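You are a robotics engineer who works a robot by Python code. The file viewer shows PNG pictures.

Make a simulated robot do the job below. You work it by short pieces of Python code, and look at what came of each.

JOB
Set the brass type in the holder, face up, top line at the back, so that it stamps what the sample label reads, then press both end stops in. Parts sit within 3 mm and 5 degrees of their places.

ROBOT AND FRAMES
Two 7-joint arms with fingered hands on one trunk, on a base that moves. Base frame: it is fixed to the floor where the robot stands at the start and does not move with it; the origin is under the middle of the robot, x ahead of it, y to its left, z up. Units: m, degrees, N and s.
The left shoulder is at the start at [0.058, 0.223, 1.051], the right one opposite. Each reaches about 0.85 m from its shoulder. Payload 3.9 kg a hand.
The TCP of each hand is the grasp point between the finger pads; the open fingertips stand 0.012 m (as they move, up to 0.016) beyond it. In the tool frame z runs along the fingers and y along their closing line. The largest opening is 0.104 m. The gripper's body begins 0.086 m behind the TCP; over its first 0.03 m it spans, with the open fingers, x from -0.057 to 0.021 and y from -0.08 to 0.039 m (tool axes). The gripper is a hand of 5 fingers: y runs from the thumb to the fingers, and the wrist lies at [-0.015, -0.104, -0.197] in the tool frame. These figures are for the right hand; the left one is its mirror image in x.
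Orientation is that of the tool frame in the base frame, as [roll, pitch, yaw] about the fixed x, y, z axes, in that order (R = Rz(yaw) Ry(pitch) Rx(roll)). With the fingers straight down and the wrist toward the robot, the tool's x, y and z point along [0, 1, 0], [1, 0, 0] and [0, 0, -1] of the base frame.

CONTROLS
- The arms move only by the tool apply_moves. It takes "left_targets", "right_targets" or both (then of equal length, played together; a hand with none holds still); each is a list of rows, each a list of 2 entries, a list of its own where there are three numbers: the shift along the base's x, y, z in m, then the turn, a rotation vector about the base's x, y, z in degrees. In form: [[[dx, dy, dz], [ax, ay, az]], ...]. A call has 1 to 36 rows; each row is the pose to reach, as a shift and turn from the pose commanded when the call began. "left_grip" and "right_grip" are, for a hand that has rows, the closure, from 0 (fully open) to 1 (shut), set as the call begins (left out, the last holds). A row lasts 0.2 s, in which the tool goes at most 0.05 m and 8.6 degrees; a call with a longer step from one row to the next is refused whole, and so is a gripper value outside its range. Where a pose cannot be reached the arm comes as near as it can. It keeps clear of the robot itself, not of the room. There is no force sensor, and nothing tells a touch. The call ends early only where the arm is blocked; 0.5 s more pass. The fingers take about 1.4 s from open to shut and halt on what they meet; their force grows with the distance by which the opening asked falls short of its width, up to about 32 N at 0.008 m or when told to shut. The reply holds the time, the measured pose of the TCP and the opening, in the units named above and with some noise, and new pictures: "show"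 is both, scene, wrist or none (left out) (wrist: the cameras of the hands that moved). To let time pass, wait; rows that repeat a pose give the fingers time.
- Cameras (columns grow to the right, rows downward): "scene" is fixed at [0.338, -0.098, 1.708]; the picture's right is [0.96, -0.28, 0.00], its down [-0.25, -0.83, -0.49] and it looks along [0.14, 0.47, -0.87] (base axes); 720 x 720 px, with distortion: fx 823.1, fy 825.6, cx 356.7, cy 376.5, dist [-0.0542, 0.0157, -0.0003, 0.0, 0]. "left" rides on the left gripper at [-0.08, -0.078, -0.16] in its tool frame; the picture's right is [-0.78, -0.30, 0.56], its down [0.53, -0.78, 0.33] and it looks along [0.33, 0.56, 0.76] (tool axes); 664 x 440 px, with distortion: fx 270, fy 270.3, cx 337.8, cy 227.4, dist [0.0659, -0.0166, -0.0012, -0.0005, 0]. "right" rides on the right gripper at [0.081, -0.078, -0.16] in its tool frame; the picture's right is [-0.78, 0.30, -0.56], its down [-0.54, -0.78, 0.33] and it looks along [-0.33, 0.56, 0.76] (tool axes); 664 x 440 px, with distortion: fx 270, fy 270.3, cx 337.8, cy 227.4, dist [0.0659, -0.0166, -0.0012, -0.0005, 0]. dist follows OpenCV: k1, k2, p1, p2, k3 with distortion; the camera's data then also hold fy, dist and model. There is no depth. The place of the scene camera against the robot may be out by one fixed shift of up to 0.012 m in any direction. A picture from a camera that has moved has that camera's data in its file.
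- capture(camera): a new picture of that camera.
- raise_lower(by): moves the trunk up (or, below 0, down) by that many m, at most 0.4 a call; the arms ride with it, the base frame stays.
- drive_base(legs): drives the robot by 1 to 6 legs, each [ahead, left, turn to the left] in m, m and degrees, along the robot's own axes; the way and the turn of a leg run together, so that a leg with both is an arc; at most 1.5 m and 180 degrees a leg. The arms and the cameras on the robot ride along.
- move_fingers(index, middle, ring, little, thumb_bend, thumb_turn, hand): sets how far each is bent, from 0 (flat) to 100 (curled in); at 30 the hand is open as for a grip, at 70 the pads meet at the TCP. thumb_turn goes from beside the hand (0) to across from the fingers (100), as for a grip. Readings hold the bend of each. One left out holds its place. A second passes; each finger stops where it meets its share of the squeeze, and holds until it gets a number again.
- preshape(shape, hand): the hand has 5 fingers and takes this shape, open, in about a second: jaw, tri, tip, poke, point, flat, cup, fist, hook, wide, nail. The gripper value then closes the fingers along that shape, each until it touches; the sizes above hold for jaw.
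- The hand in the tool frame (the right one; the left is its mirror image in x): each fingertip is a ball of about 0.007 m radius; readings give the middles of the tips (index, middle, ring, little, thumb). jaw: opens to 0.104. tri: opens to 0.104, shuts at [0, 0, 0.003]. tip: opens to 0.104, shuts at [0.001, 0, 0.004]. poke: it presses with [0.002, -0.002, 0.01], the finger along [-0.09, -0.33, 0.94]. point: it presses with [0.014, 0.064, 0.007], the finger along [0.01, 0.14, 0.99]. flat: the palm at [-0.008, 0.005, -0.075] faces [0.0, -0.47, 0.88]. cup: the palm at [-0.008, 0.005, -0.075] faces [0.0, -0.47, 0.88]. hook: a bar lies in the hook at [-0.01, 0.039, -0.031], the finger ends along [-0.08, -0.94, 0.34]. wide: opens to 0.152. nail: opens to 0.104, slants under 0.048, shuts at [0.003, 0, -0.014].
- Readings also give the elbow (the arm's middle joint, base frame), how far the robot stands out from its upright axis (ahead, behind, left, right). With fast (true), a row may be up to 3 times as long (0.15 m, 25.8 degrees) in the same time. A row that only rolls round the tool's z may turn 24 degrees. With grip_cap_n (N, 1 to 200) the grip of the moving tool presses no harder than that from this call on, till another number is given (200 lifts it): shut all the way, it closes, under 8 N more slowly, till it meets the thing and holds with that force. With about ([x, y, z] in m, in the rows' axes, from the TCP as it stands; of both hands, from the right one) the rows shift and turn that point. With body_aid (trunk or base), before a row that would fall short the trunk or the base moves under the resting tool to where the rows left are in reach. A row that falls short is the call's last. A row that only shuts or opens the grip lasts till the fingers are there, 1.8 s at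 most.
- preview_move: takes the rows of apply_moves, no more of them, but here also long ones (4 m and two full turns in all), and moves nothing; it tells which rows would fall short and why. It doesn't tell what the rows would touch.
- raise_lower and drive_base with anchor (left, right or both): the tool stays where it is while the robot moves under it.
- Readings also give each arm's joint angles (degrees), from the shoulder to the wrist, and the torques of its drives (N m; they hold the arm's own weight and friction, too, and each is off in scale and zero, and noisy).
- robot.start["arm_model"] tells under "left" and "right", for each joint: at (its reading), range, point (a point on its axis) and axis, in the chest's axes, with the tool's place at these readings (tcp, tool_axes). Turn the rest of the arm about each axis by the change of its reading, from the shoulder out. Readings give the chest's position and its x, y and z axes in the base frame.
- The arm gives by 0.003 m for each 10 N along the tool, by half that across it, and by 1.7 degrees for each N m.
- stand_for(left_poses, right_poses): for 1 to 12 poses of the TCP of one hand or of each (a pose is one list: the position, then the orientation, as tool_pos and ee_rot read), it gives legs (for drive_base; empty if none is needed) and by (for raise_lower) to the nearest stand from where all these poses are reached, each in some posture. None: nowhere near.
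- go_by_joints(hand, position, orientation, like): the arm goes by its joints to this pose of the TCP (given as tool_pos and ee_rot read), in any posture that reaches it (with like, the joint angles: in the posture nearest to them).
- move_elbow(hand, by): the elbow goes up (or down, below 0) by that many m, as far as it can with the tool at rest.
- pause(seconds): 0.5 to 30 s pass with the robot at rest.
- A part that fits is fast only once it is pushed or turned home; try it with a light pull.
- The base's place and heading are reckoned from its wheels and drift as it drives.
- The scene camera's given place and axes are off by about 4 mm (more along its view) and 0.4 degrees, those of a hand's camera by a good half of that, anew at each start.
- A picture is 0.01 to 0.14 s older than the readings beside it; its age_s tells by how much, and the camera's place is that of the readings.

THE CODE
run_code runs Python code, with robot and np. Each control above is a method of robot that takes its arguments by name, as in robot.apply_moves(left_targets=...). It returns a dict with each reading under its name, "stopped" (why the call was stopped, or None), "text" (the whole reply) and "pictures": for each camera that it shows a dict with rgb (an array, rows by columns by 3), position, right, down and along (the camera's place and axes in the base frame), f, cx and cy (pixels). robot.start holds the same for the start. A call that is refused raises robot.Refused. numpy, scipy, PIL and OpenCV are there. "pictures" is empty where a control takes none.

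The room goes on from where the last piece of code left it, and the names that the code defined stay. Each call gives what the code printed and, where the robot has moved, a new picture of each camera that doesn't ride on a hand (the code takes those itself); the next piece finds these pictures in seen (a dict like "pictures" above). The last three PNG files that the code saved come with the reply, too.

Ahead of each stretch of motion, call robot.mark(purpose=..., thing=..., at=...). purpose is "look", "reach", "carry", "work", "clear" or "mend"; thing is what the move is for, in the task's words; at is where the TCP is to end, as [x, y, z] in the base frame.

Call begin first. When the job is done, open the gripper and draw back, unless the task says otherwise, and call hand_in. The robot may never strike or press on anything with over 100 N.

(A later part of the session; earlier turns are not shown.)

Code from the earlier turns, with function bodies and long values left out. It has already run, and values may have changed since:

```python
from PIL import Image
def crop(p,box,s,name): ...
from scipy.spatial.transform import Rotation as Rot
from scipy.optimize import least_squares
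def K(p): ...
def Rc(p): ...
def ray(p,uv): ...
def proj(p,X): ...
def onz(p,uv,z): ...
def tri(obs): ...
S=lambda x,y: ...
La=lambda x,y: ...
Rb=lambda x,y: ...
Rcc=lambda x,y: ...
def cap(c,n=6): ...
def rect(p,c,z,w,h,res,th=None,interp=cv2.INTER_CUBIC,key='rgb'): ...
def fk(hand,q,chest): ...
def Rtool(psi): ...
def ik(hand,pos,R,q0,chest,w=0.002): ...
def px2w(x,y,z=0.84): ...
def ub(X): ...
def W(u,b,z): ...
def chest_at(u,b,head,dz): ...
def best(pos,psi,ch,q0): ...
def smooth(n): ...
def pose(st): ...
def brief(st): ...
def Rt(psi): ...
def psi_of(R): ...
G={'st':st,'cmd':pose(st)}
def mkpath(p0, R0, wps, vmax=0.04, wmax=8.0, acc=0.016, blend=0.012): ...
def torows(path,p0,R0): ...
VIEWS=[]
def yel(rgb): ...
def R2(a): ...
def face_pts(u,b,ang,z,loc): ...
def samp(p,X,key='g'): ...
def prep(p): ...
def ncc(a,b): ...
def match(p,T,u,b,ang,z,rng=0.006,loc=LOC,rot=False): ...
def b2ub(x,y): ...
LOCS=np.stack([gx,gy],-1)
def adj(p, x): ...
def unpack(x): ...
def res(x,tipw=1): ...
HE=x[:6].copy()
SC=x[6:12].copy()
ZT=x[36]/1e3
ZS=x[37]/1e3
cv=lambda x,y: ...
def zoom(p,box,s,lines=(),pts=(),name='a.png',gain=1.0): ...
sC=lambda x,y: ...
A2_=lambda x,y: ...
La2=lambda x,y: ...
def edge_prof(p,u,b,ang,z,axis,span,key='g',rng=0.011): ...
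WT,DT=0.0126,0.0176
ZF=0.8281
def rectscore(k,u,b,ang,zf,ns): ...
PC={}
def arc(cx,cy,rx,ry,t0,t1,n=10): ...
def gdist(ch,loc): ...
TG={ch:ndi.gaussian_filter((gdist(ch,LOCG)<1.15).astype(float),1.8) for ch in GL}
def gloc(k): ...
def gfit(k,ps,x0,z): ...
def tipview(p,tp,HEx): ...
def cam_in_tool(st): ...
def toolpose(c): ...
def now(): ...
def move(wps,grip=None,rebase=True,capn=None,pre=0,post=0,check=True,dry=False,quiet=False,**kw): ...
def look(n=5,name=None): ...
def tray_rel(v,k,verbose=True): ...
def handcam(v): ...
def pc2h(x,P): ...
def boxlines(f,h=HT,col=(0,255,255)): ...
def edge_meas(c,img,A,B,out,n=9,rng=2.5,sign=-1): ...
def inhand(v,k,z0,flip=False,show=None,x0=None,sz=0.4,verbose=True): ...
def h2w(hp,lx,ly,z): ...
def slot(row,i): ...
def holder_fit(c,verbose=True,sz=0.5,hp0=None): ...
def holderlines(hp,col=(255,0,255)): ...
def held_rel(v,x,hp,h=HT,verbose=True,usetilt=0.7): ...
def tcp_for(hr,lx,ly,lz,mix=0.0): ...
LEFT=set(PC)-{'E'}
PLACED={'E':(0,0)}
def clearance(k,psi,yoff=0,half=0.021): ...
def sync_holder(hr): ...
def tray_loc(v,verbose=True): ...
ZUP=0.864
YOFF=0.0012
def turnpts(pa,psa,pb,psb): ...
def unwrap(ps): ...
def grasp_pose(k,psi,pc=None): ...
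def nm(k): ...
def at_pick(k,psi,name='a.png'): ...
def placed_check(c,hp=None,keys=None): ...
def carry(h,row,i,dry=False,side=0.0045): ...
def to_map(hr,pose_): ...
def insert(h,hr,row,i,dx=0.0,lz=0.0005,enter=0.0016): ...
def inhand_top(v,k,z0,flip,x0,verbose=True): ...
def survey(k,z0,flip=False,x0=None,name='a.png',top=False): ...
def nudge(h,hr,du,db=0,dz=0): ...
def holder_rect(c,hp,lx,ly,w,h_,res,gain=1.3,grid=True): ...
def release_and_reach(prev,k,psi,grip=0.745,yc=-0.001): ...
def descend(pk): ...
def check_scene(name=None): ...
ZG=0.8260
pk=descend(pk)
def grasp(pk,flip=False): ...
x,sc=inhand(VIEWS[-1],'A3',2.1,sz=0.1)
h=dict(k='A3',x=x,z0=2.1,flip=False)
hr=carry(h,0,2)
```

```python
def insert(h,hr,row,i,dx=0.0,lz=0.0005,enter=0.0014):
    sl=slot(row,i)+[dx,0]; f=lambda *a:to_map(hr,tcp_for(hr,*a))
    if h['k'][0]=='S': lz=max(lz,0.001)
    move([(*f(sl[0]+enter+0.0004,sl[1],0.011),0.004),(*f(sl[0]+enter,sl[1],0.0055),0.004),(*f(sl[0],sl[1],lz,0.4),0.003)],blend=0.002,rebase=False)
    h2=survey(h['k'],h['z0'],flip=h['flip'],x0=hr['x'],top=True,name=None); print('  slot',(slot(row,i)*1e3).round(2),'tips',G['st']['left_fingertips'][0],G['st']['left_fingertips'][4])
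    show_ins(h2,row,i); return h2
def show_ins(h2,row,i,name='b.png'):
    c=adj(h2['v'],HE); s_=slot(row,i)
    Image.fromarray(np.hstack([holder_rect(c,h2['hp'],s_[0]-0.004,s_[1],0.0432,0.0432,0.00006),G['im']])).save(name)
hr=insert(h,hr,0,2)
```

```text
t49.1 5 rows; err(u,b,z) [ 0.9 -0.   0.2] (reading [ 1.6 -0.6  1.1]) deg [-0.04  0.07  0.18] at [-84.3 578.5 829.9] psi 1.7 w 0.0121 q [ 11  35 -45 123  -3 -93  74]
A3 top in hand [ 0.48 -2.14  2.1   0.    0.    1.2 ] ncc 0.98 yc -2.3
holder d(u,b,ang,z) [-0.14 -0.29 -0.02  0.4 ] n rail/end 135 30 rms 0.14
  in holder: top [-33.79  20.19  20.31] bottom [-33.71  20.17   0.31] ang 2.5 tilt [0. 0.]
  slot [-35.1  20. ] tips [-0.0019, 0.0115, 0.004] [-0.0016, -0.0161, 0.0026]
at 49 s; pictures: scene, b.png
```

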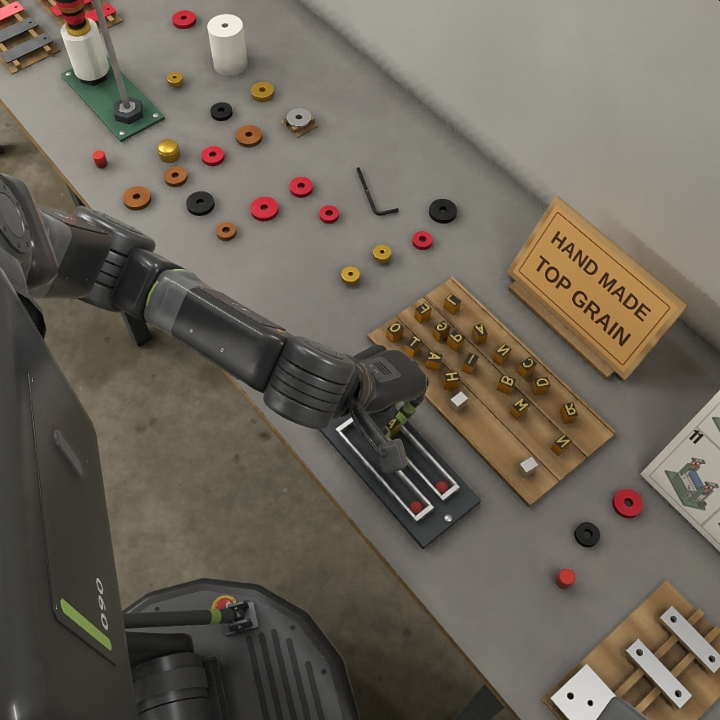

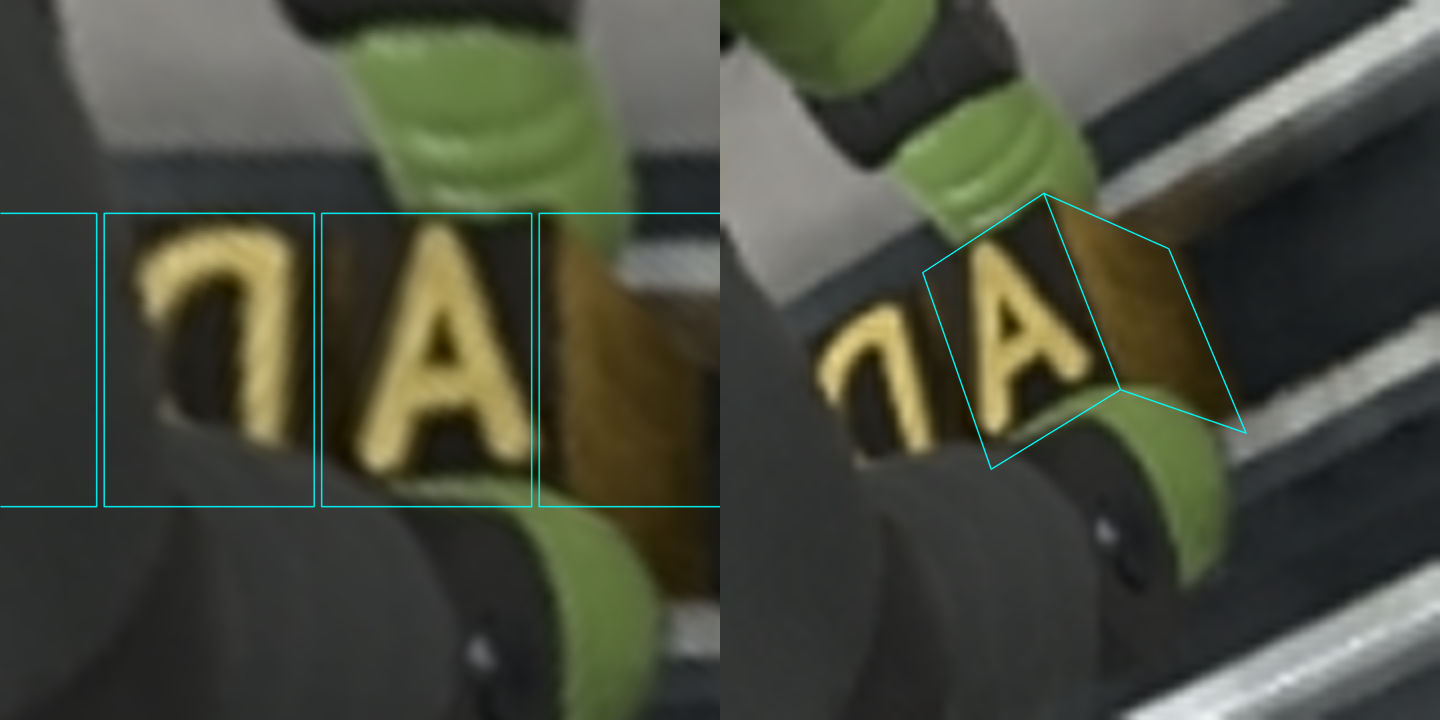

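```python
def nudge(h,hr,du,db=0,dz=0,da=0):
    p,R=G['cmd']; move([(p+W(du,db,dz),Rot.from_euler('z',da,degrees=True).as_matrix()@R)],rebase=False,check=False)
    return survey(h['k'],h['z0'],flip=h['flip'],x0=hr['x'],top=True,name=None)
hr=nudge(h,hr,-0.0013,0,0,-2.0); show_ins(hr,0,2,'c.png'); print(G['st']['left_fingertips'][0],G['st']['left_fingertips'][4])
XOFF=0.0012
def grasp_pose(k,psi,pc=None):
    pc=PC[k] if pc is None else pc
    return W(pc[0],pc[1],ZG-(0.0015 if k[0]=='S' else 0))+Rt(psi)[:,1]*YOFF-Rt(psi)[:,0]*XOFF,Rt(psi)
if abs(hr['Lt'][0]-slot(0,2)[0])<0.0008:
    check_scene(); PLACED['A3']=(0,2)
    pk=release_and_reach('A3','M',PC['M'][2],yc=-0.002)
    print(placed_check(check_scene()))
```

```text
t49.9 2 rows; err(u,b,z) [ 2.4  0.2 -1. ] (reading [ 2.4 -1.8 -0. ]) deg [ 0.04 -0.11  0.39] at [-84.1 578.7 828.7] psi -0.1 w 0.0132 q [ 11  36 -46 123  -3 -92  74]
A3 top in hand [-0.15 -2.01  2.1   0.    0.    1.43] ncc 0.98 yc -2.3
holder d(u,b,ang,z) [ 0.9   0.37 -0.05 -0.41] n rail/end 120 30 rms 0.15
  in holder: top [-35.34  19.84  19.93] bottom [-35.26  19.89  -0.07] ang 0.9 tilt [0. 0.]
[-0.0019, 0.0115, 0.004] [-0.0012, -0.0162, 0.0027]
scene: hidden or changed []
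t51.5 1 rows; err(u,b,z) [ 1.3 -0.  -1.4] (reading [ 1.  -1.1 -1.2]) deg [-0.05  0.07  0.54] at [-85.2 578.5 828.4] psi 0.0 w 0.0261 q [ 11  36 -45 123  -2 -92  74]
clearance {'idx': (np.float64(1.5), 'D1'), 'thb': (np.float64(28.9), 'B')}
t53.8 9 rows; err(u,b,z) [ 2.8 -0.6 -2.3] (reading [ 2.4 -0.7 -2.2]) deg [-0.2   0.15 -0.02] at [ -2.1 717.2 845.7] psi -0.1 w 0.026 q [ 33  23 -44  93   5 -85  63]
  tray d(u,b,z) [0.29 0.17 0.27] ['S2', 'S1', 'P', 'T', 'M', 'H', 'R', 'A2', 'N2'] rms px 0.07
  M score 0.95 vs map [-0.   0.1  0.9] needed shift (hand frame) [ -2.58   0.9  -19.44] chain err [ 0.2 -2.6 -2.6] dpsi 0.9
scene: hidden or changed ['A1?', 'A2?', 'B?', 'C?', 'D1?', 'F?', 'G?', 'H?', 'I?', 'M?', 'N1?', 'N2?', 'O?', 'P?', 'T?']
{'E': array([-0.6093,  0.5761, -1.8087,  0.8265]), 'D2': array([-0.7186,  0.4678, -1.2532,  0.9059]), 'A3': array([-0.3026,  0.0195,  1.8822,  0.961 ])}
at 54 s; pictures: scene, c.png, a.png
```

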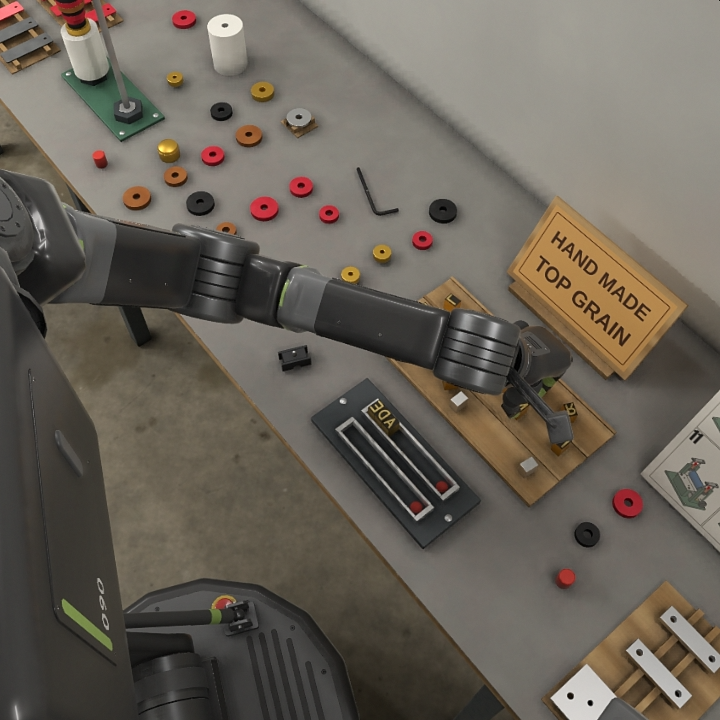

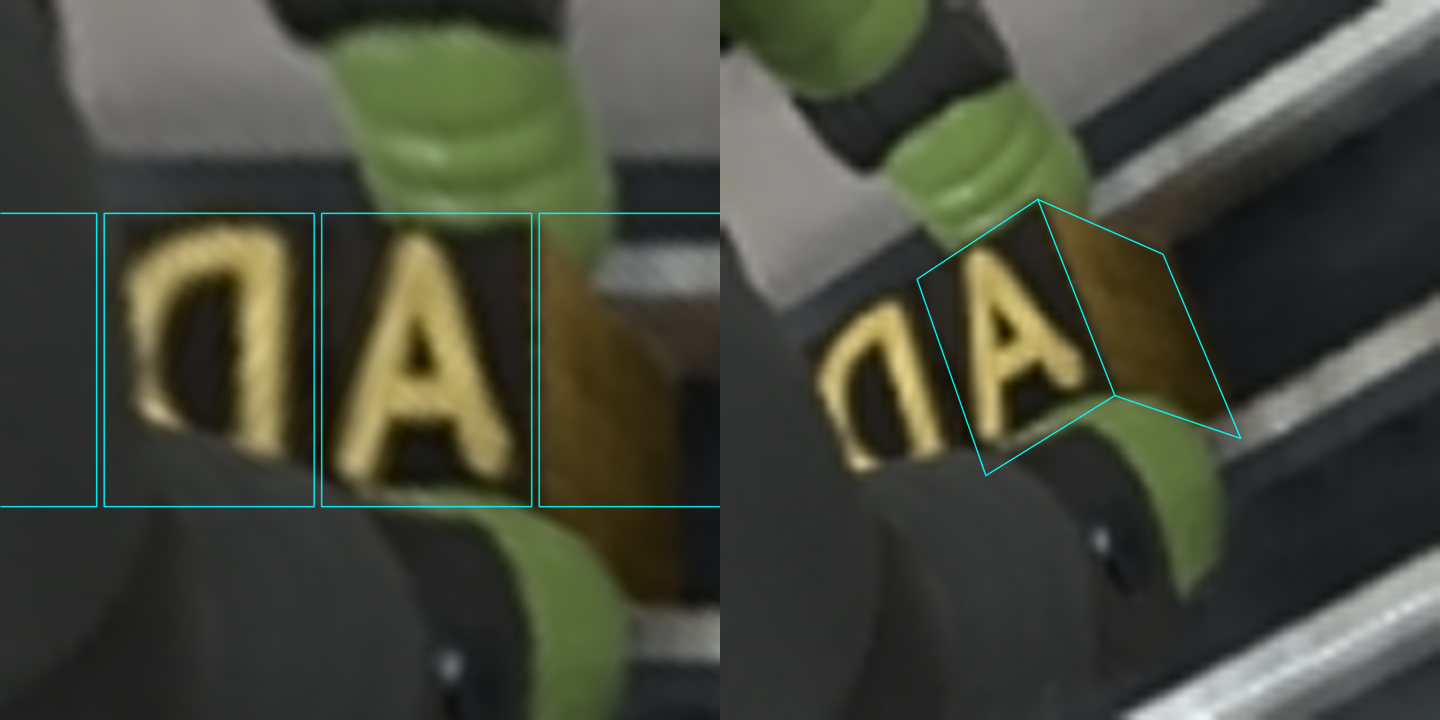

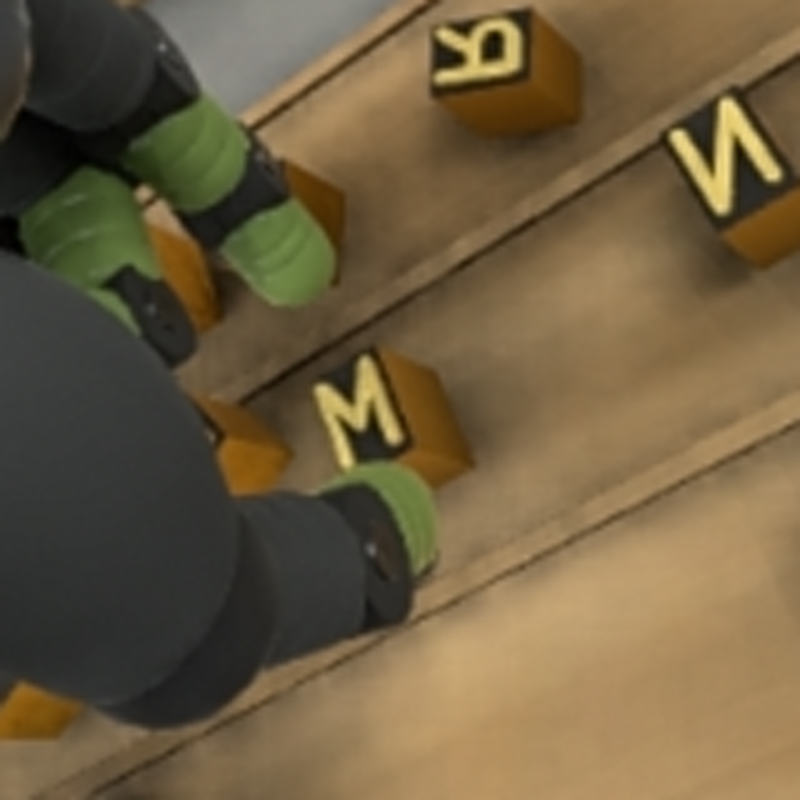

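```python
YOFF=0.0002
pk=at_pick('M',pk['psi'],name=None)
pk=descend(pk)
h=grasp(pk)
hr=carry(h,0,3,side=0.006)
assert hr['sc']>0.85 and 0.010<hr['Lb'][2]<0.018
hr=insert(h,hr,0,3,dx=-0.0004)
```

```text
tray d(u,b,z) [0.29 0.16 0.27] ['S2', 'S1', 'P', 'T', 'M', 'H', 'R', 'A2', 'N2'] rms px 0.06
  M score 0.95 vs map [-0.   0.1  0.9] needed shift (hand frame) [ -2.58  -0.1  -19.44] chain err [ 0. -0.  0.] dpsi 0.9
t54.8 3 rows; err(u,b,z) [-2.5 -0.9  1.1] (reading [-1.1 -0.7  1.4]) deg [ 0.45  0.17 -0.01] at [ -7.5 716.  827.1] psi -0.0 w 0.026 q [ 31  23 -45  92   4 -83  64]
  tray d(u,b,z) [-1.16  0.33  0.36] ['S2', 'S1', 'T', 'M', 'H', 'R', 'A2', 'N2'] rms px 0.14
  M score 0.97 vs map [ 0.  -0.   0.5] needed shift (hand frame) [ 1.46  1.11 -0.72] chain err [-1.6  0.8  0.7] dpsi 0.5
t56.2 1 rows; err(u,b,z) [-1.3  0.4  0.4] (reading [0.1 0.6 0.8]) deg [-0.01  0.01  0.01] at [ -7.6 716.1 827.1] psi -0.0 w 0.0133 q [ 31  23 -45  92   4 -83  64]
M in hand [ 0.39 -0.78  1.37 -2.26 -1.48 -0.83] bottom [  0.9   -1.57 -18.6 ] ncc 0.96 yc -0.8 edges [13, 13, 16]
  tips [-0.0019, 0.0132, 0.0039] [0.0001, -0.0148, 0.0033]
t58.6 10 rows; err(u,b,z) [1.1 0.5 1.3] (reading [1.1 0.7 1.2]) deg [-0.13 -0.25  0.16] at [-65.2 577.8 844.5] psi 1.4 w 0.0133 q [ 14  32 -47 123  -3 -97  74]
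M in hand [ 0.33 -0.56  1.39 -3.83 -2.59  0.74] bottom [  1.24  -1.89 -18.54] ncc 0.93 yc -0.8 edges [11, 11, 14]
holder d(u,b,ang,z) [ 0.89  0.09 -0.09  0.34] n rail/end 138 30 rms 0.15
  in holder: top [-15.91  20.55  34.28] bottom [-15.73  20.31  14.28] ang 1.8 tilt [-0.9 -0.3]
t60.2 6 rows; err(u,b,z) [0.9 1.3 1.7] (reading [1.4 0.5 1.5]) deg [0.08 0.23 0.11] at [-71.9 578.5 832.1] psi -0.2 w 0.0133 q [ 13  34 -47 122  -3 -93  74]
M top in hand [ 0.31 -0.61  1.36  0.    0.   -0.78] ncc 0.95 yc -0.8
holder d(u,b,ang,z) [ 0.27  0.89 -0.1   0.25] n rail/end 119 30 rms 0.14
  in holder: top [-22.01  20.47  21.91] bottom [-21.98  20.47   1.91] ang -1.3 tilt [0. 0.]
  slot [-22.05  20.  ] tips [-0.0019, 0.0132, 0.0039] [0.0001, -0.0148, 0.0033]
at 60 s; pictures: scene, a.png, b.png
```

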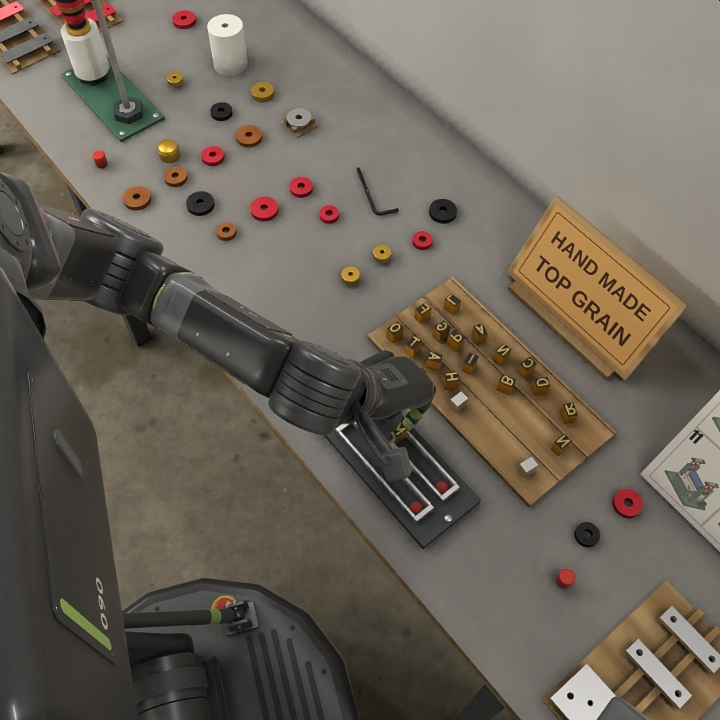

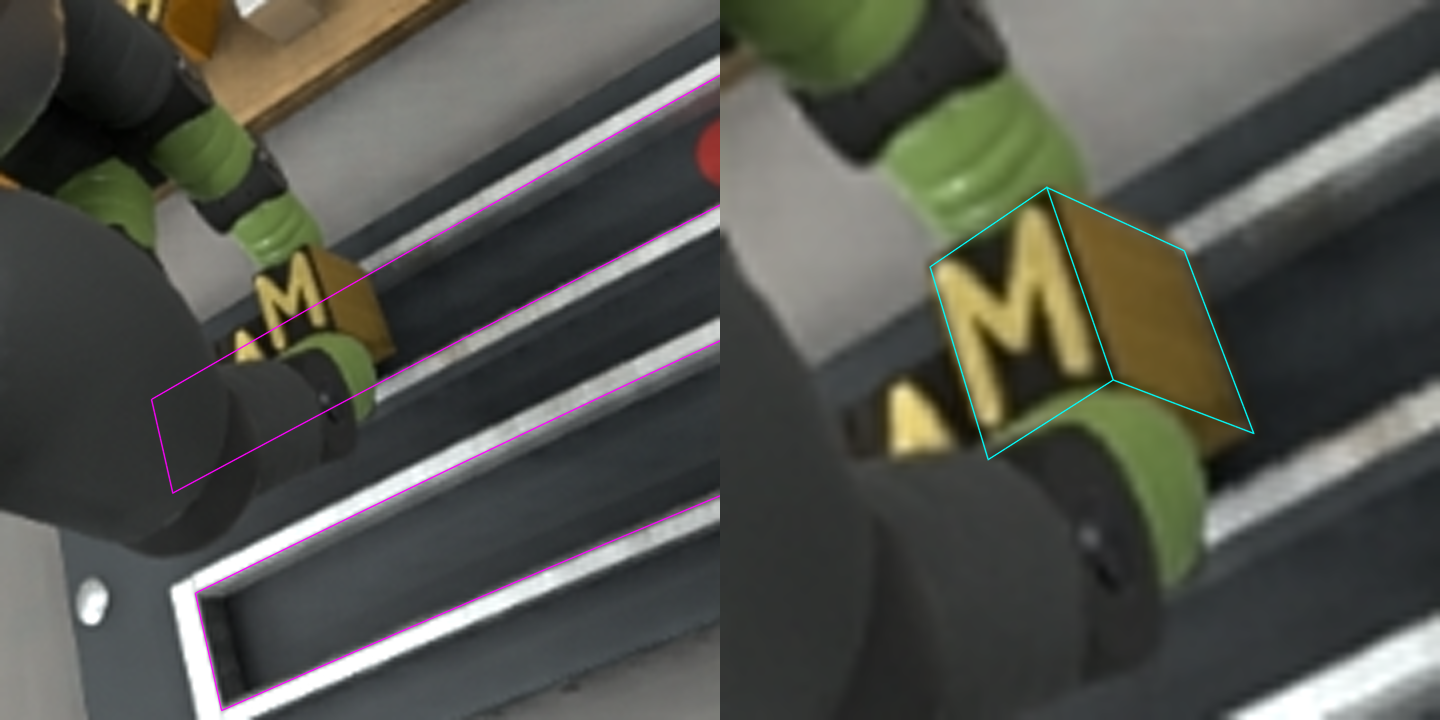

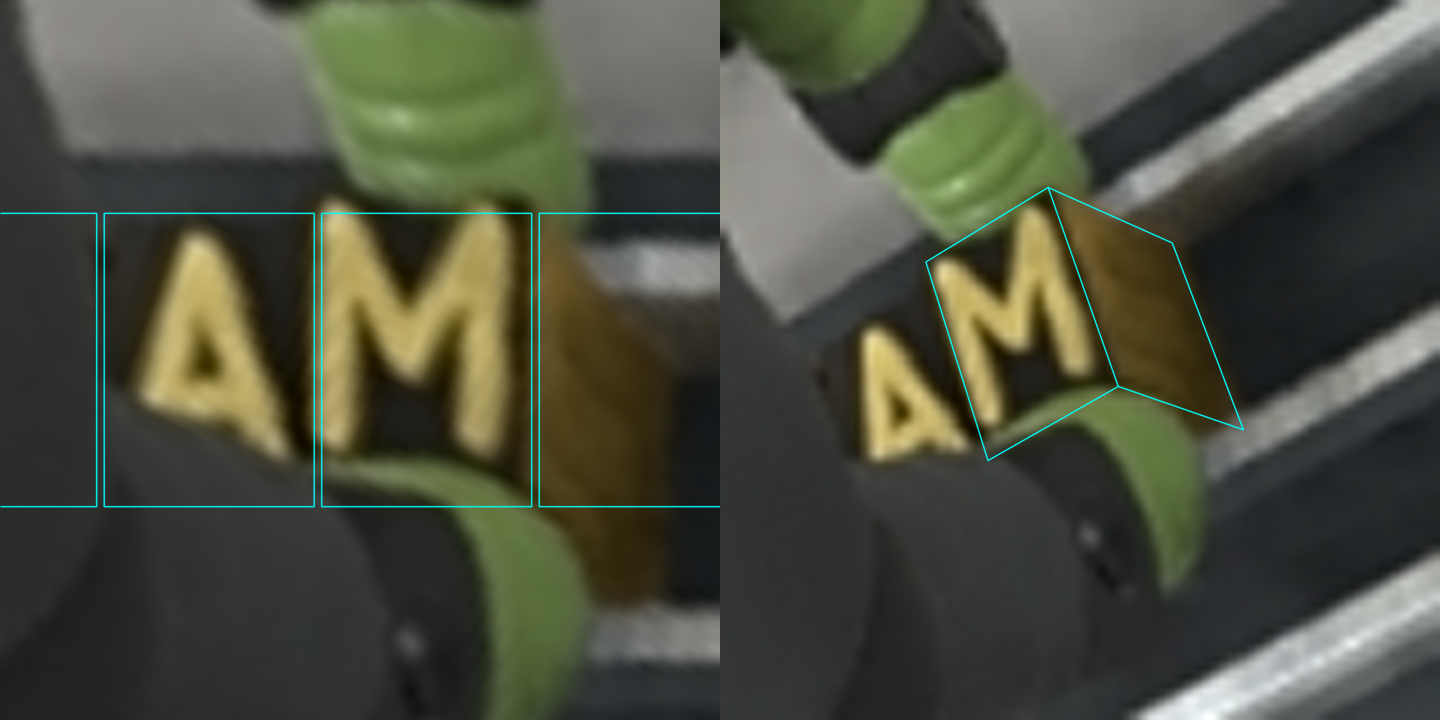

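```python
hr=nudge(h,hr,0,-0.0004,-0.0016,0.5); show_ins(hr,0,3,'c.png')
YOFF=0.0008
if abs(hr['Lt'][0]-slot(0,3)[0])<0.001 and hr['Lb'][2]<0.0015:
    check_scene(); PLACED['M']=(0,3)
    pk=release_and_reach('M','S1',PC['S1'][2],yc=-0.0008)
    print(placed_check(check_scene()))
```

```text
t60.8 1 rows; err(u,b,z) [0.1 1.1 1.6] (reading [1.1 1.5 1.8]) deg [0.04 0.24 0.1 ] at [-72.6 577.9 830.4] psi 0.3 w 0.0133 q [ 13  34 -47 122  -3 -93  74]
M top in hand [ 0.28 -0.59  1.36  0.    0.   -1.03] ncc 0.96 yc -0.8
holder d(u,b,ang,z) [0.04 0.48 0.06 0.58] n rail/end 114 30 rms 0.14
  in holder: top [-22.47  20.37  19.92] bottom [-22.43  20.36  -0.08] ang -1.2 tilt [0. 0.]
scene: hidden or changed []
t62.3 1 rows; err(u,b,z) [-0.1  1.1  1.2] (reading [1.  1.4 1.3]) deg [0.06 0.3  0.17] at [-72.8 578.  830. ] psi 0.4 w 0.0262 q [ 13  34 -47 122  -3 -93  74]
clearance {'idx': (np.float64(11.2), 'H'), 'thb': (np.float64(26.7), 'H')}
t64.1 7 rows; err(u,b,z) [0.1 1.9 2.6] (reading [0.6 0.1 1.8]) deg [ 0.    0.14 -0.18] at [-58.4 667.2 850.6] psi 0.8 w 0.0259 q [ 23  31 -42 110   5 -90  66]
  tray d(u,b,z) [-0.32  1.34  0.23] ['O', 'S2', 'S1', 'C', 'D1', 'R', 'B', 'N2'] rms px 0.17
  S1 score 0.91 vs map [0.1 0.2 0.5] needed shift (hand frame) [ -0.27  -0.31 -25.88] chain err [ 0.6 -0.2  2.4] dpsi 0.7
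scene: hidden or changed ['A1?', 'A2?', 'F?', 'G?', 'H?', 'I?', 'N1?', 'O?', 'P?', 'S1?', 'T?']
{'E': array([-0.6499,  0.5979, -1.7507,  0.839 ]), 'D2': array([-0.73  ,  0.5019, -2.0321,  0.9156]), 'A3': array([-0.5663, -0.1359,  0.1992,  0.9625]), 'M': array([-0.5098,  0.2667, -0.616 ,  0.961 ])}
at 64 s; pictures: scene, c.png, a.png
```

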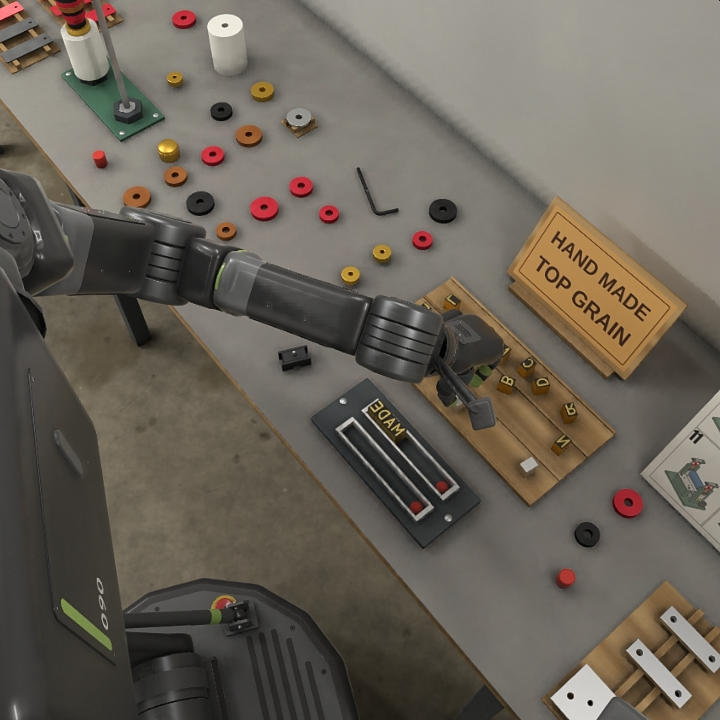

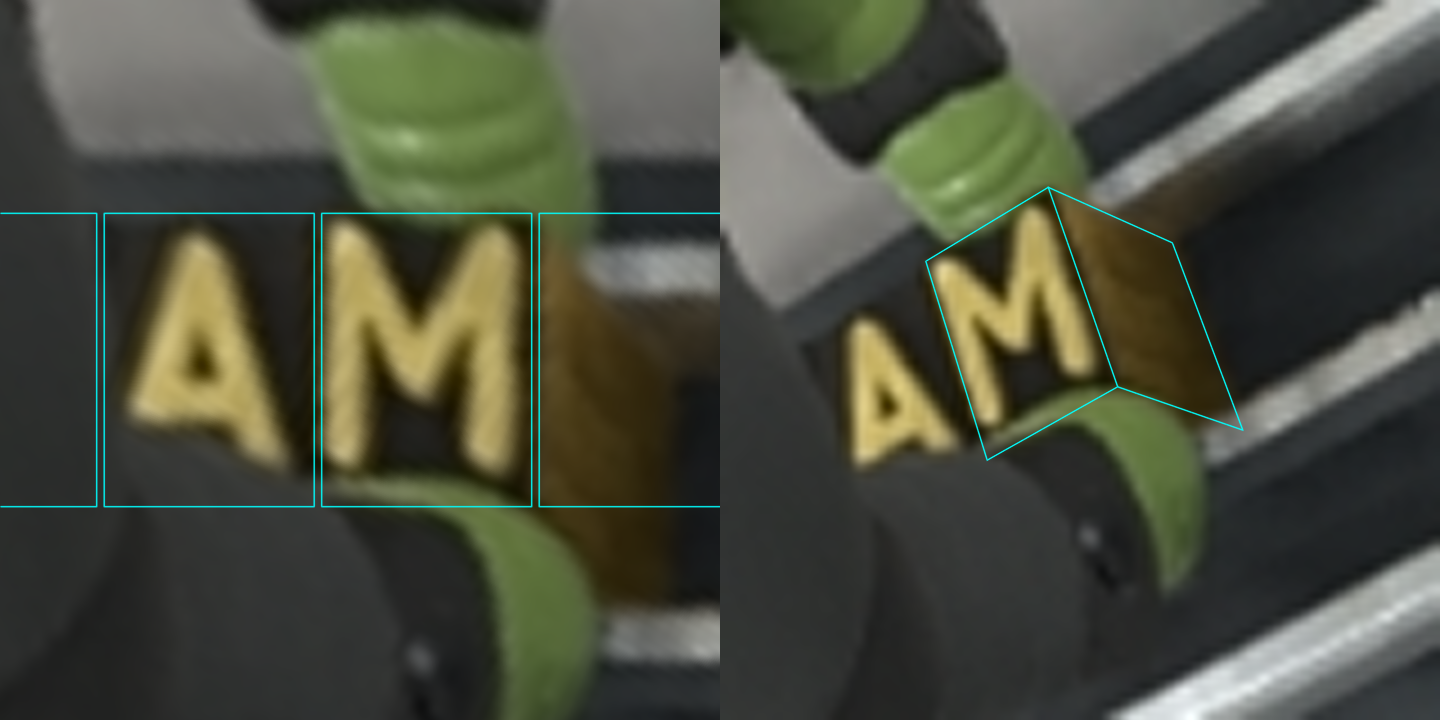

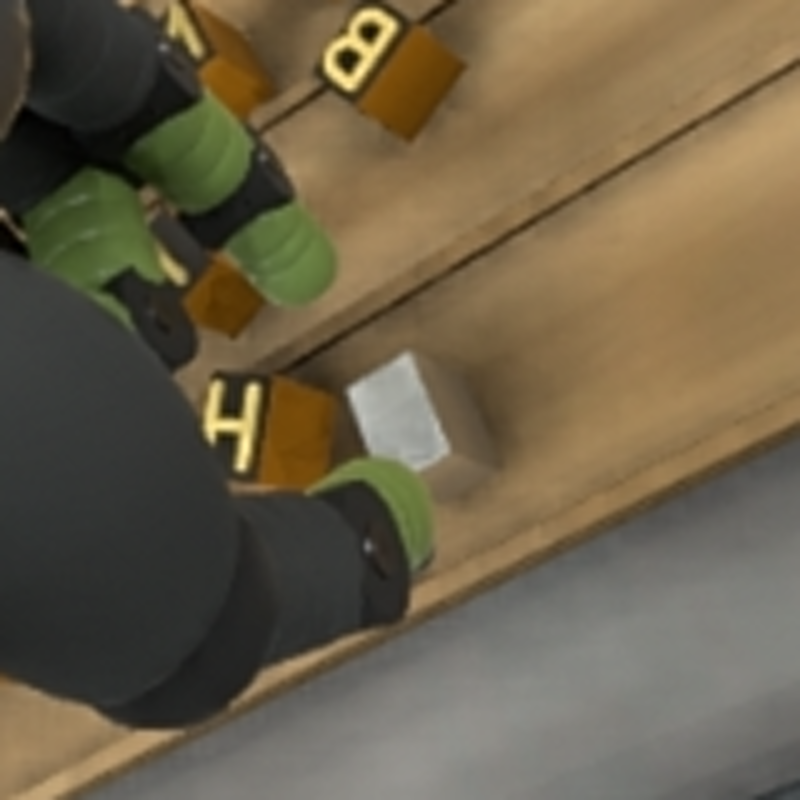

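```python
pk=descend(pk)
h=grasp(pk)
hr=carry(h,0,4,side=0.006)
assert hr['sc']>0.8 and 0.010<hr['Lb'][2]<0.018
```

```text
t65.3 4 rows; err(u,b,z) [ 1.5  1.9 -2.1] (reading [ 1.4  0.4 -0.3]) deg [-0.06  0.09 -0.18] at [-56.8 667.3 822.4] psi 0.8 w 0.0259 q [ 22  31 -44 106   3 -86  68]
  tray d(u,b,z) [ 0.56  1.12 -0.43] ['S2', 'S1', 'D1', 'R', 'N2'] rms px 0.14
  S1 score 0.92 vs map [0.1 0.  0.5] needed shift (hand frame) [-0.95 -0.88  1.65] chain err [ 1.1 -0.6 -1.6] dpsi 0.7
t66.7 1 rows; err(u,b,z) [ 0.4  1.  -0.5] (reading [ 0.2 -0.5  1.3]) deg [0.01 0.01 0.02] at [-57.  667.2 822.3] psi 0.8 w 0.0114 q [ 22  31 -44 106   3 -86  68]
S1 in hand [-1.91 -0.57  3.16 -7.03  2.31  2.85] bottom [ -2.58  -2.79 -14.69] ncc 0.91 yc -2.5 edges []
  tips [-0.001, 0.0111, 0.0042] [0.0005, -0.0162, 0.0036]
t68.9 9 rows; err(u,b,z) [-1.7 -1.1  0.5] (reading [-0.1 -0.9 -0.6]) deg [-0.02 -0.29  0.32] at [-52.6 576.1 839.9] psi -2.1 w 0.0115 q [ 15  31 -48 122  -3 -95  72]
S1 in hand [-1.63 -0.43  3.16 -6.67  1.24  3.07] bottom [ -1.97  -2.53 -14.72] ncc 0.87 yc -2.5 edges []
holder d(u,b,ang,z) [-1.03  0.28 -0.14  1.26] n rail/end 118 30 rms 0.14
  in holder: top [-3.41 18.71 30.49] bottom [-3.37 18.79 12.49] ang 0.7 tilt [0. 0.]
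at 69 s; pictures: scene, b.png, a.png
```

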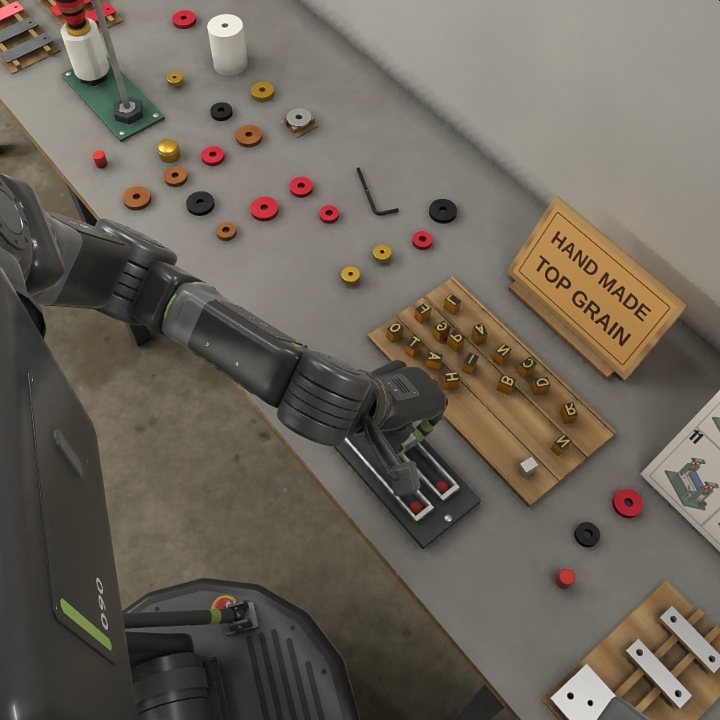

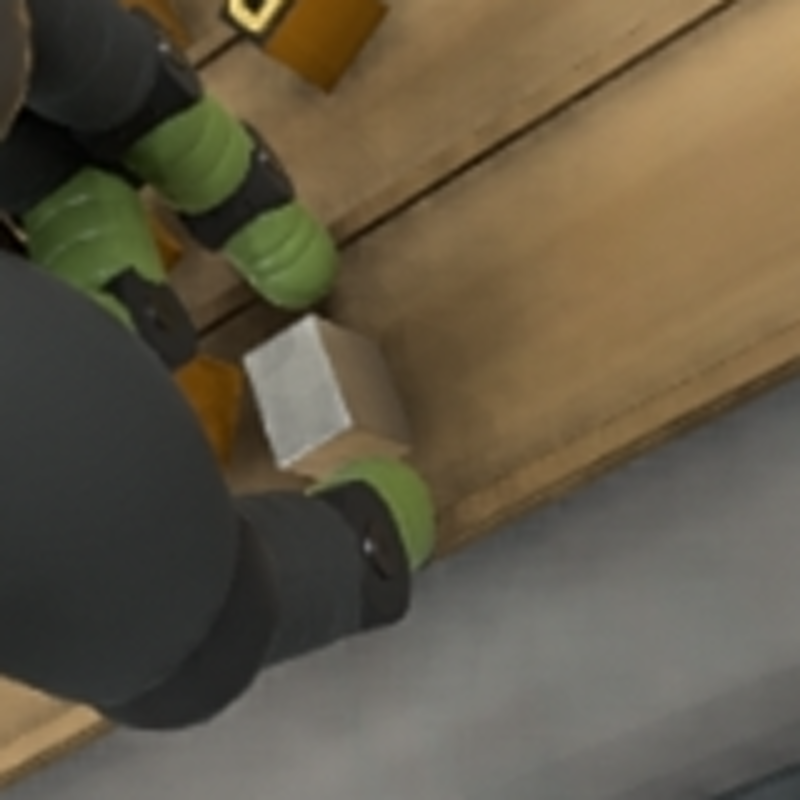

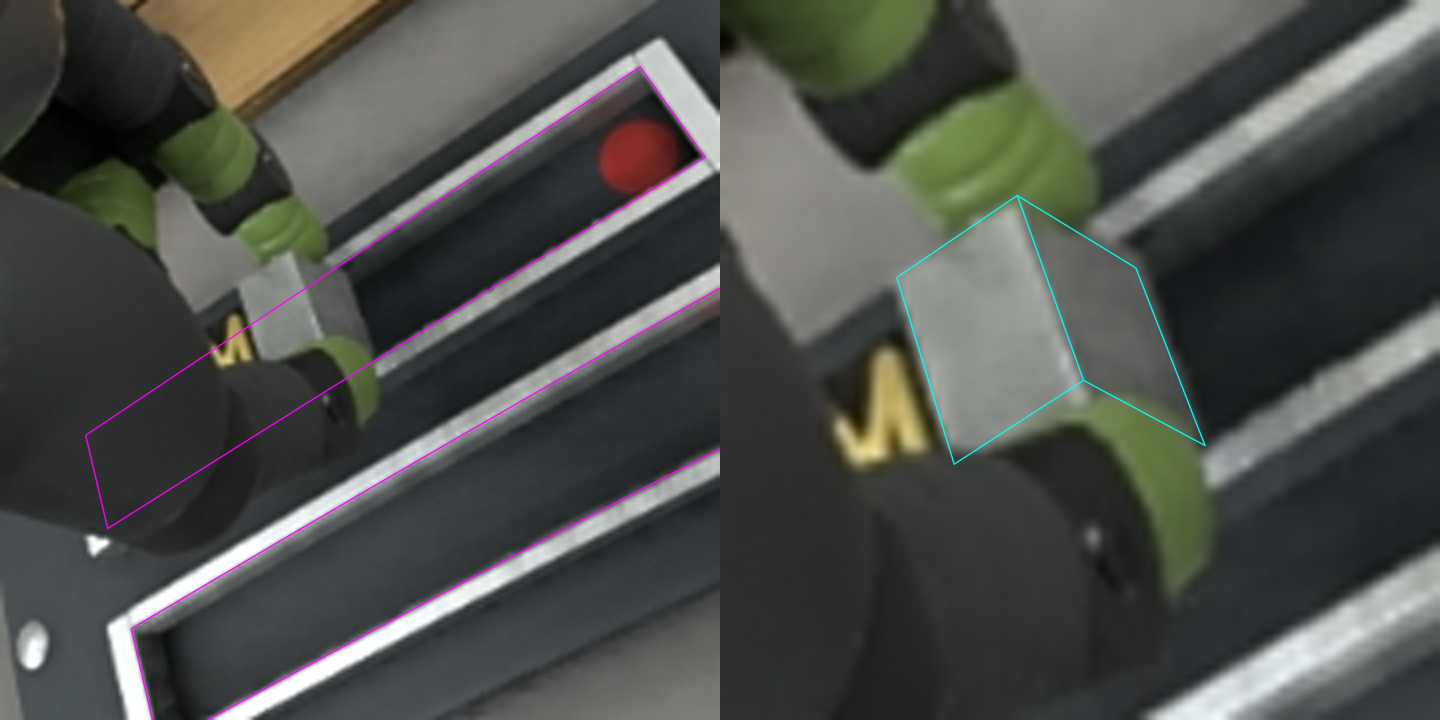

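```python
_inhand=inhand
def spacer_fit(v,z0,x0=None,verbose=True):
    c=handcam(v); img=v['rgbf'][...,2]; ft=np.array(v['st']['left_fingertips'])[[0,4]]; yc=ft[:,1].mean()*1e3
    c['bl']=img; w,d=WT/2,DT/2
    m=(LOCS[...,1]>-0.0065); P3=np.c_[LOCS[m],np.zeros(m.sum())]; T=TG['S'][m]
    mk=lambda y:np.array([y[0],y[1],z0,0,0,y[2]])
    y=min([np.array([a,yc+b,0.]) for a in np.arange(-4,3,.5) for b in np.arange(-1.5,1.6,.5)],key=lambda y:-ncc(samp(c,pc2h(mk(y),P3),'bl'),T))
    E_=[((w,-d*.7,0),(w,d*.8,0),(1,0,0)),((-w*.6,d,0),(w*.7,d,0),(0,1,0)),((-w,-d*.7,0),(-w,d*.8,0),(-1,0,0))]
    for it in range(3):
        EM=[edge_meas(c,img,pc2h(mk(y),A),pc2h(mk(y),B),o_,rng=2) for A,B,o_ in E_]
        def f(y):
            r=[y[2]/4,(y[1]-yc)/1.5]
            for (A,B,_),(uv,nr,g) in zip(E_,EM):
                t=np.linspace(0,1,len(uv))[:,None]; r+=list((proj(c,pc2h(mk(y),np.array(A)+(np.array(B)-A)*t))-uv)@nr/0.5*(g>6))
            return np.array(r)
        y=least_squares(f,y,loss='soft_l1').x
    x=mk(y); sc=ncc(samp(c,pc2h(x,P3),'bl'),T)
    if verbose: print('spacer in hand',x.round(2),'ncc',round(sc,2),'yc',round(yc,1),[int(np.median(e[2])) for e in EM])
    G['im']=zoom(c,(310,240,390,320),9,lines=boxlines(lambda P:pc2h(x,P),0.018),name=None,gain=1.4)
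    return x,sc
_inhand_top=inhand_top
def inhand(v,k,z0,**kw): return spacer_fit(v,z0) if k[0]=='S' else _inhand(v,k,z0,**kw)
def inhand_top(v,k,z0,flip,x0,**kw): return spacer_fit(v,z0) if k[0]=='S' else _inhand_top(v,k,z0,flip,x0,**kw)
hr=survey('S1',h['z0'])
```

```text
spacer in hand [-1.94 -1.2   3.16  0.    0.    0.8 ] ncc 0.86 yc -2.5 [28, 19, 45]
holder d(u,b,ang,z) [-1.03  0.27 -0.14  1.26] n rail/end 115 30 rms 0.14
  in holder: top [-3.75 17.95 30.49] bottom [-3.71 18.04 12.49] ang -1.6 tilt [0. 0.]
at 69 s; pictures: a.png
```

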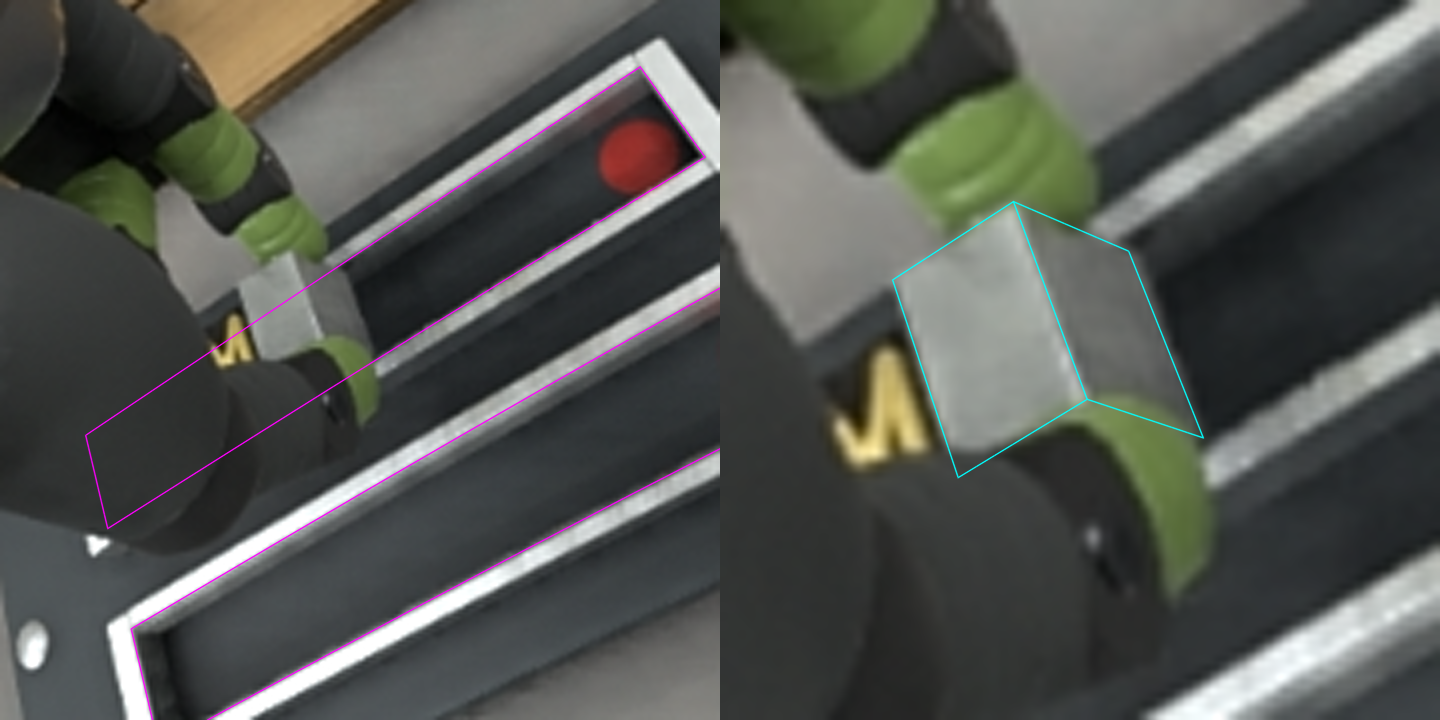

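```python
hr=insert(h,hr,0,4,dx=-0.0004,lz=0.002)
```

```text
t70.0 5 rows; err(u,b,z) [2.5 0.5 0.5] (reading [ 2.6 -0.6  2.1]) deg [-0.21  0.05 -0.14] at [-54.8 578.3 828.7] psi -0.5 w 0.0115 q [ 14  32 -48 120  -4 -94  73]
spacer in hand [-1.89 -1.14  3.16  0.    0.    0.75] ncc 0.92 yc -2.4 [29, 30, 48]
holder d(u,b,ang,z) [ 1.27 -0.01 -0.07 -0.6 ] n rail/end 104 30 rms 0.14
  in holder: top [-8.2  20.52 21.13] bottom [-8.1  20.57  3.13] ang -0.1 tilt [0. 0.]
  slot [-9. 20.] tips [-0.001, 0.0111, 0.0042] [-0.0012, -0.0158, 0.0035]
at 70 s; pictures: scene, b.png
```

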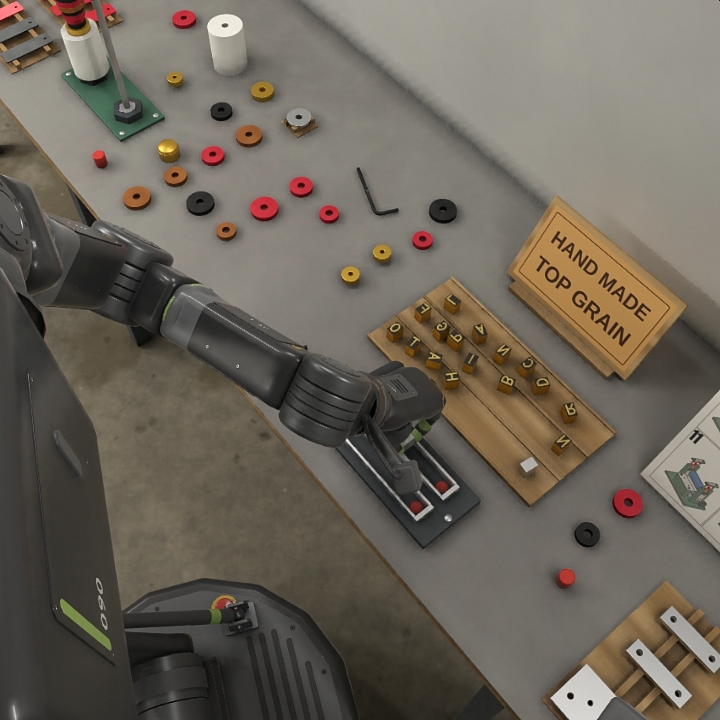

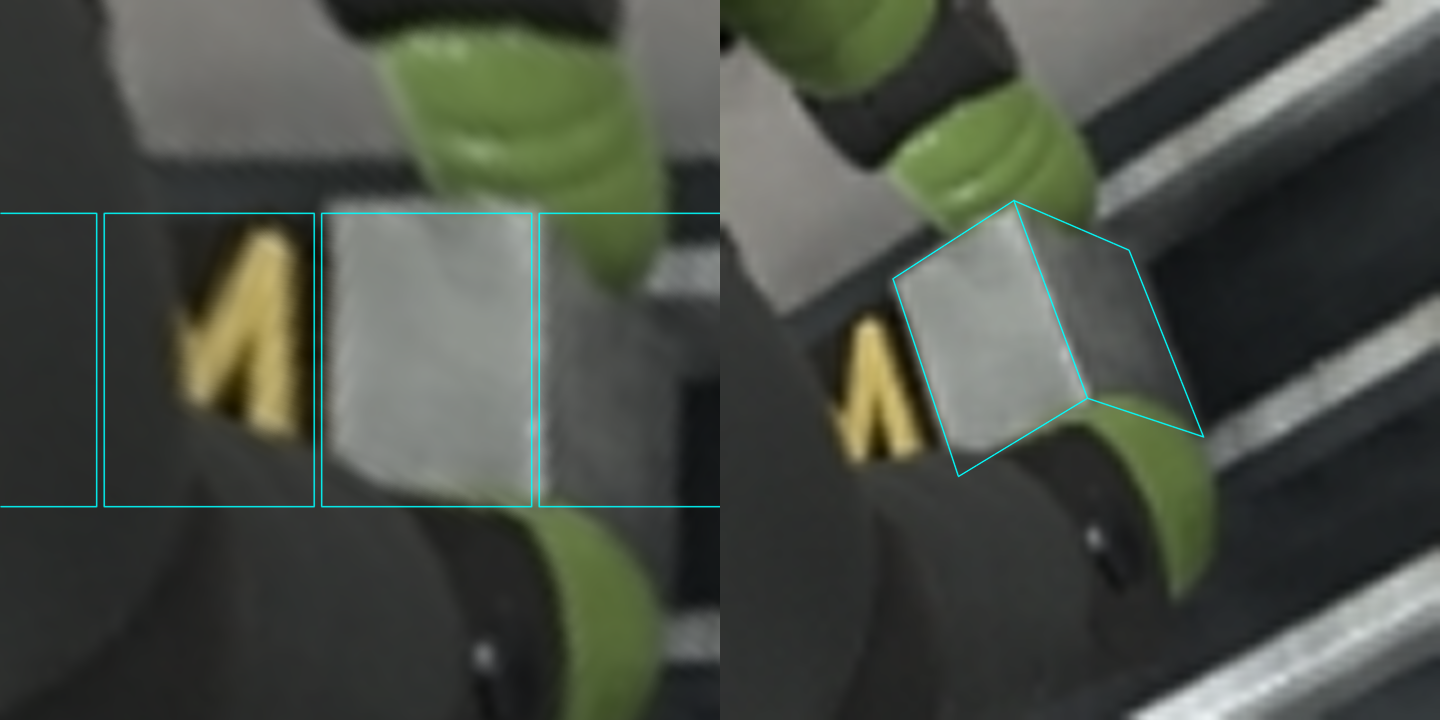

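```python
hr=nudge(h,hr,-0.0011,-0.0004,-0.002); show_ins(hr,0,4,'c.png')
if abs(hr['Lt'][0]-slot(0,4)[0])<0.001 and hr['Lb'][2]<0.003:
    check_scene(); PLACED['S1']=(0,4)
    pk=release_and_reach('S1','D1',PC['D1'][2],yc=-0.0012)
    print(placed_check(check_scene()))
```

```text
t70.5 1 rows; err(u,b,z) [3.2 0.8 2.6] (reading [ 3.3 -0.3  3.9]) deg [-0.22 -0.11 -0.17] at [-55.3 578.1 828.8] psi -0.5 w 0.0115 q [ 14  32 -48 120  -4 -94  73]
spacer in hand [-1.78 -1.29  3.16  0.    0.    1.33] ncc 0.92 yc -2.4 [27, 30, 51]
holder d(u,b,ang,z) [ 1.04 -0.19 -0.1  -0.24] n rail/end 106 30 rms 0.14
  in holder: top [-8.29 20.38 20.88] bottom [-8.18 20.47  2.88] ang 0.5 tilt [0. 0.]
scene: hidden or changed []
t72.0 1 rows; err(u,b,z) [ 1.3  1.6 -1.1] (reading [1.6 1.9 0.3]) deg [-0.11  0.23 -0.01] at [-57.1 579.  825.1] psi -0.4 w 0.0293 q [ 14  32 -48 120  -4 -93  73]
clearance {'idx': (np.float64(26.8), 'R'), 'thb': (np.float64(2.2), 'B')}
t74.4 9 rows; err(u,b,z) [ 0.2  3.  -0.7] (reading [2.1 2.8 0.2]) deg [ 0.1   0.25 -0.05] at [-11.  762.5 847.3] psi -27.2 w 0.0258 q [ 38  31 -45  86  26 -64  34]
  tray d(u,b,z) [-0.88  0.53 -0.44] ['S2', 'D1', 'A1', 'N1', 'R', 'B', 'N2'] rms px 0.08
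  D1 score 0.86 vs map [ 0.1  0.  -0.9] needed shift (hand frame) [  0.26  -2.5  -21.73] chain err [ 2.7 -0.1 -0.3] dpsi -0.8
scene: hidden or changed ['C?', 'D1?', 'L?']
{'E': array([-0.7557,  0.5513, -2.3456,  0.8893]), 'D2': array([-0.6919,  0.496 , -2.2628,  0.9234]), 'A3': array([-0.5263, -0.1668,  0.0555,  0.9654]), 'M': array([-0.4881,  0.2329, -0.5276,  0.9585]), 'S1': array([0.7644, 0.018 , 0.2648, 0.9476])}
at 74 s; pictures: scene, c.png, a.png
```

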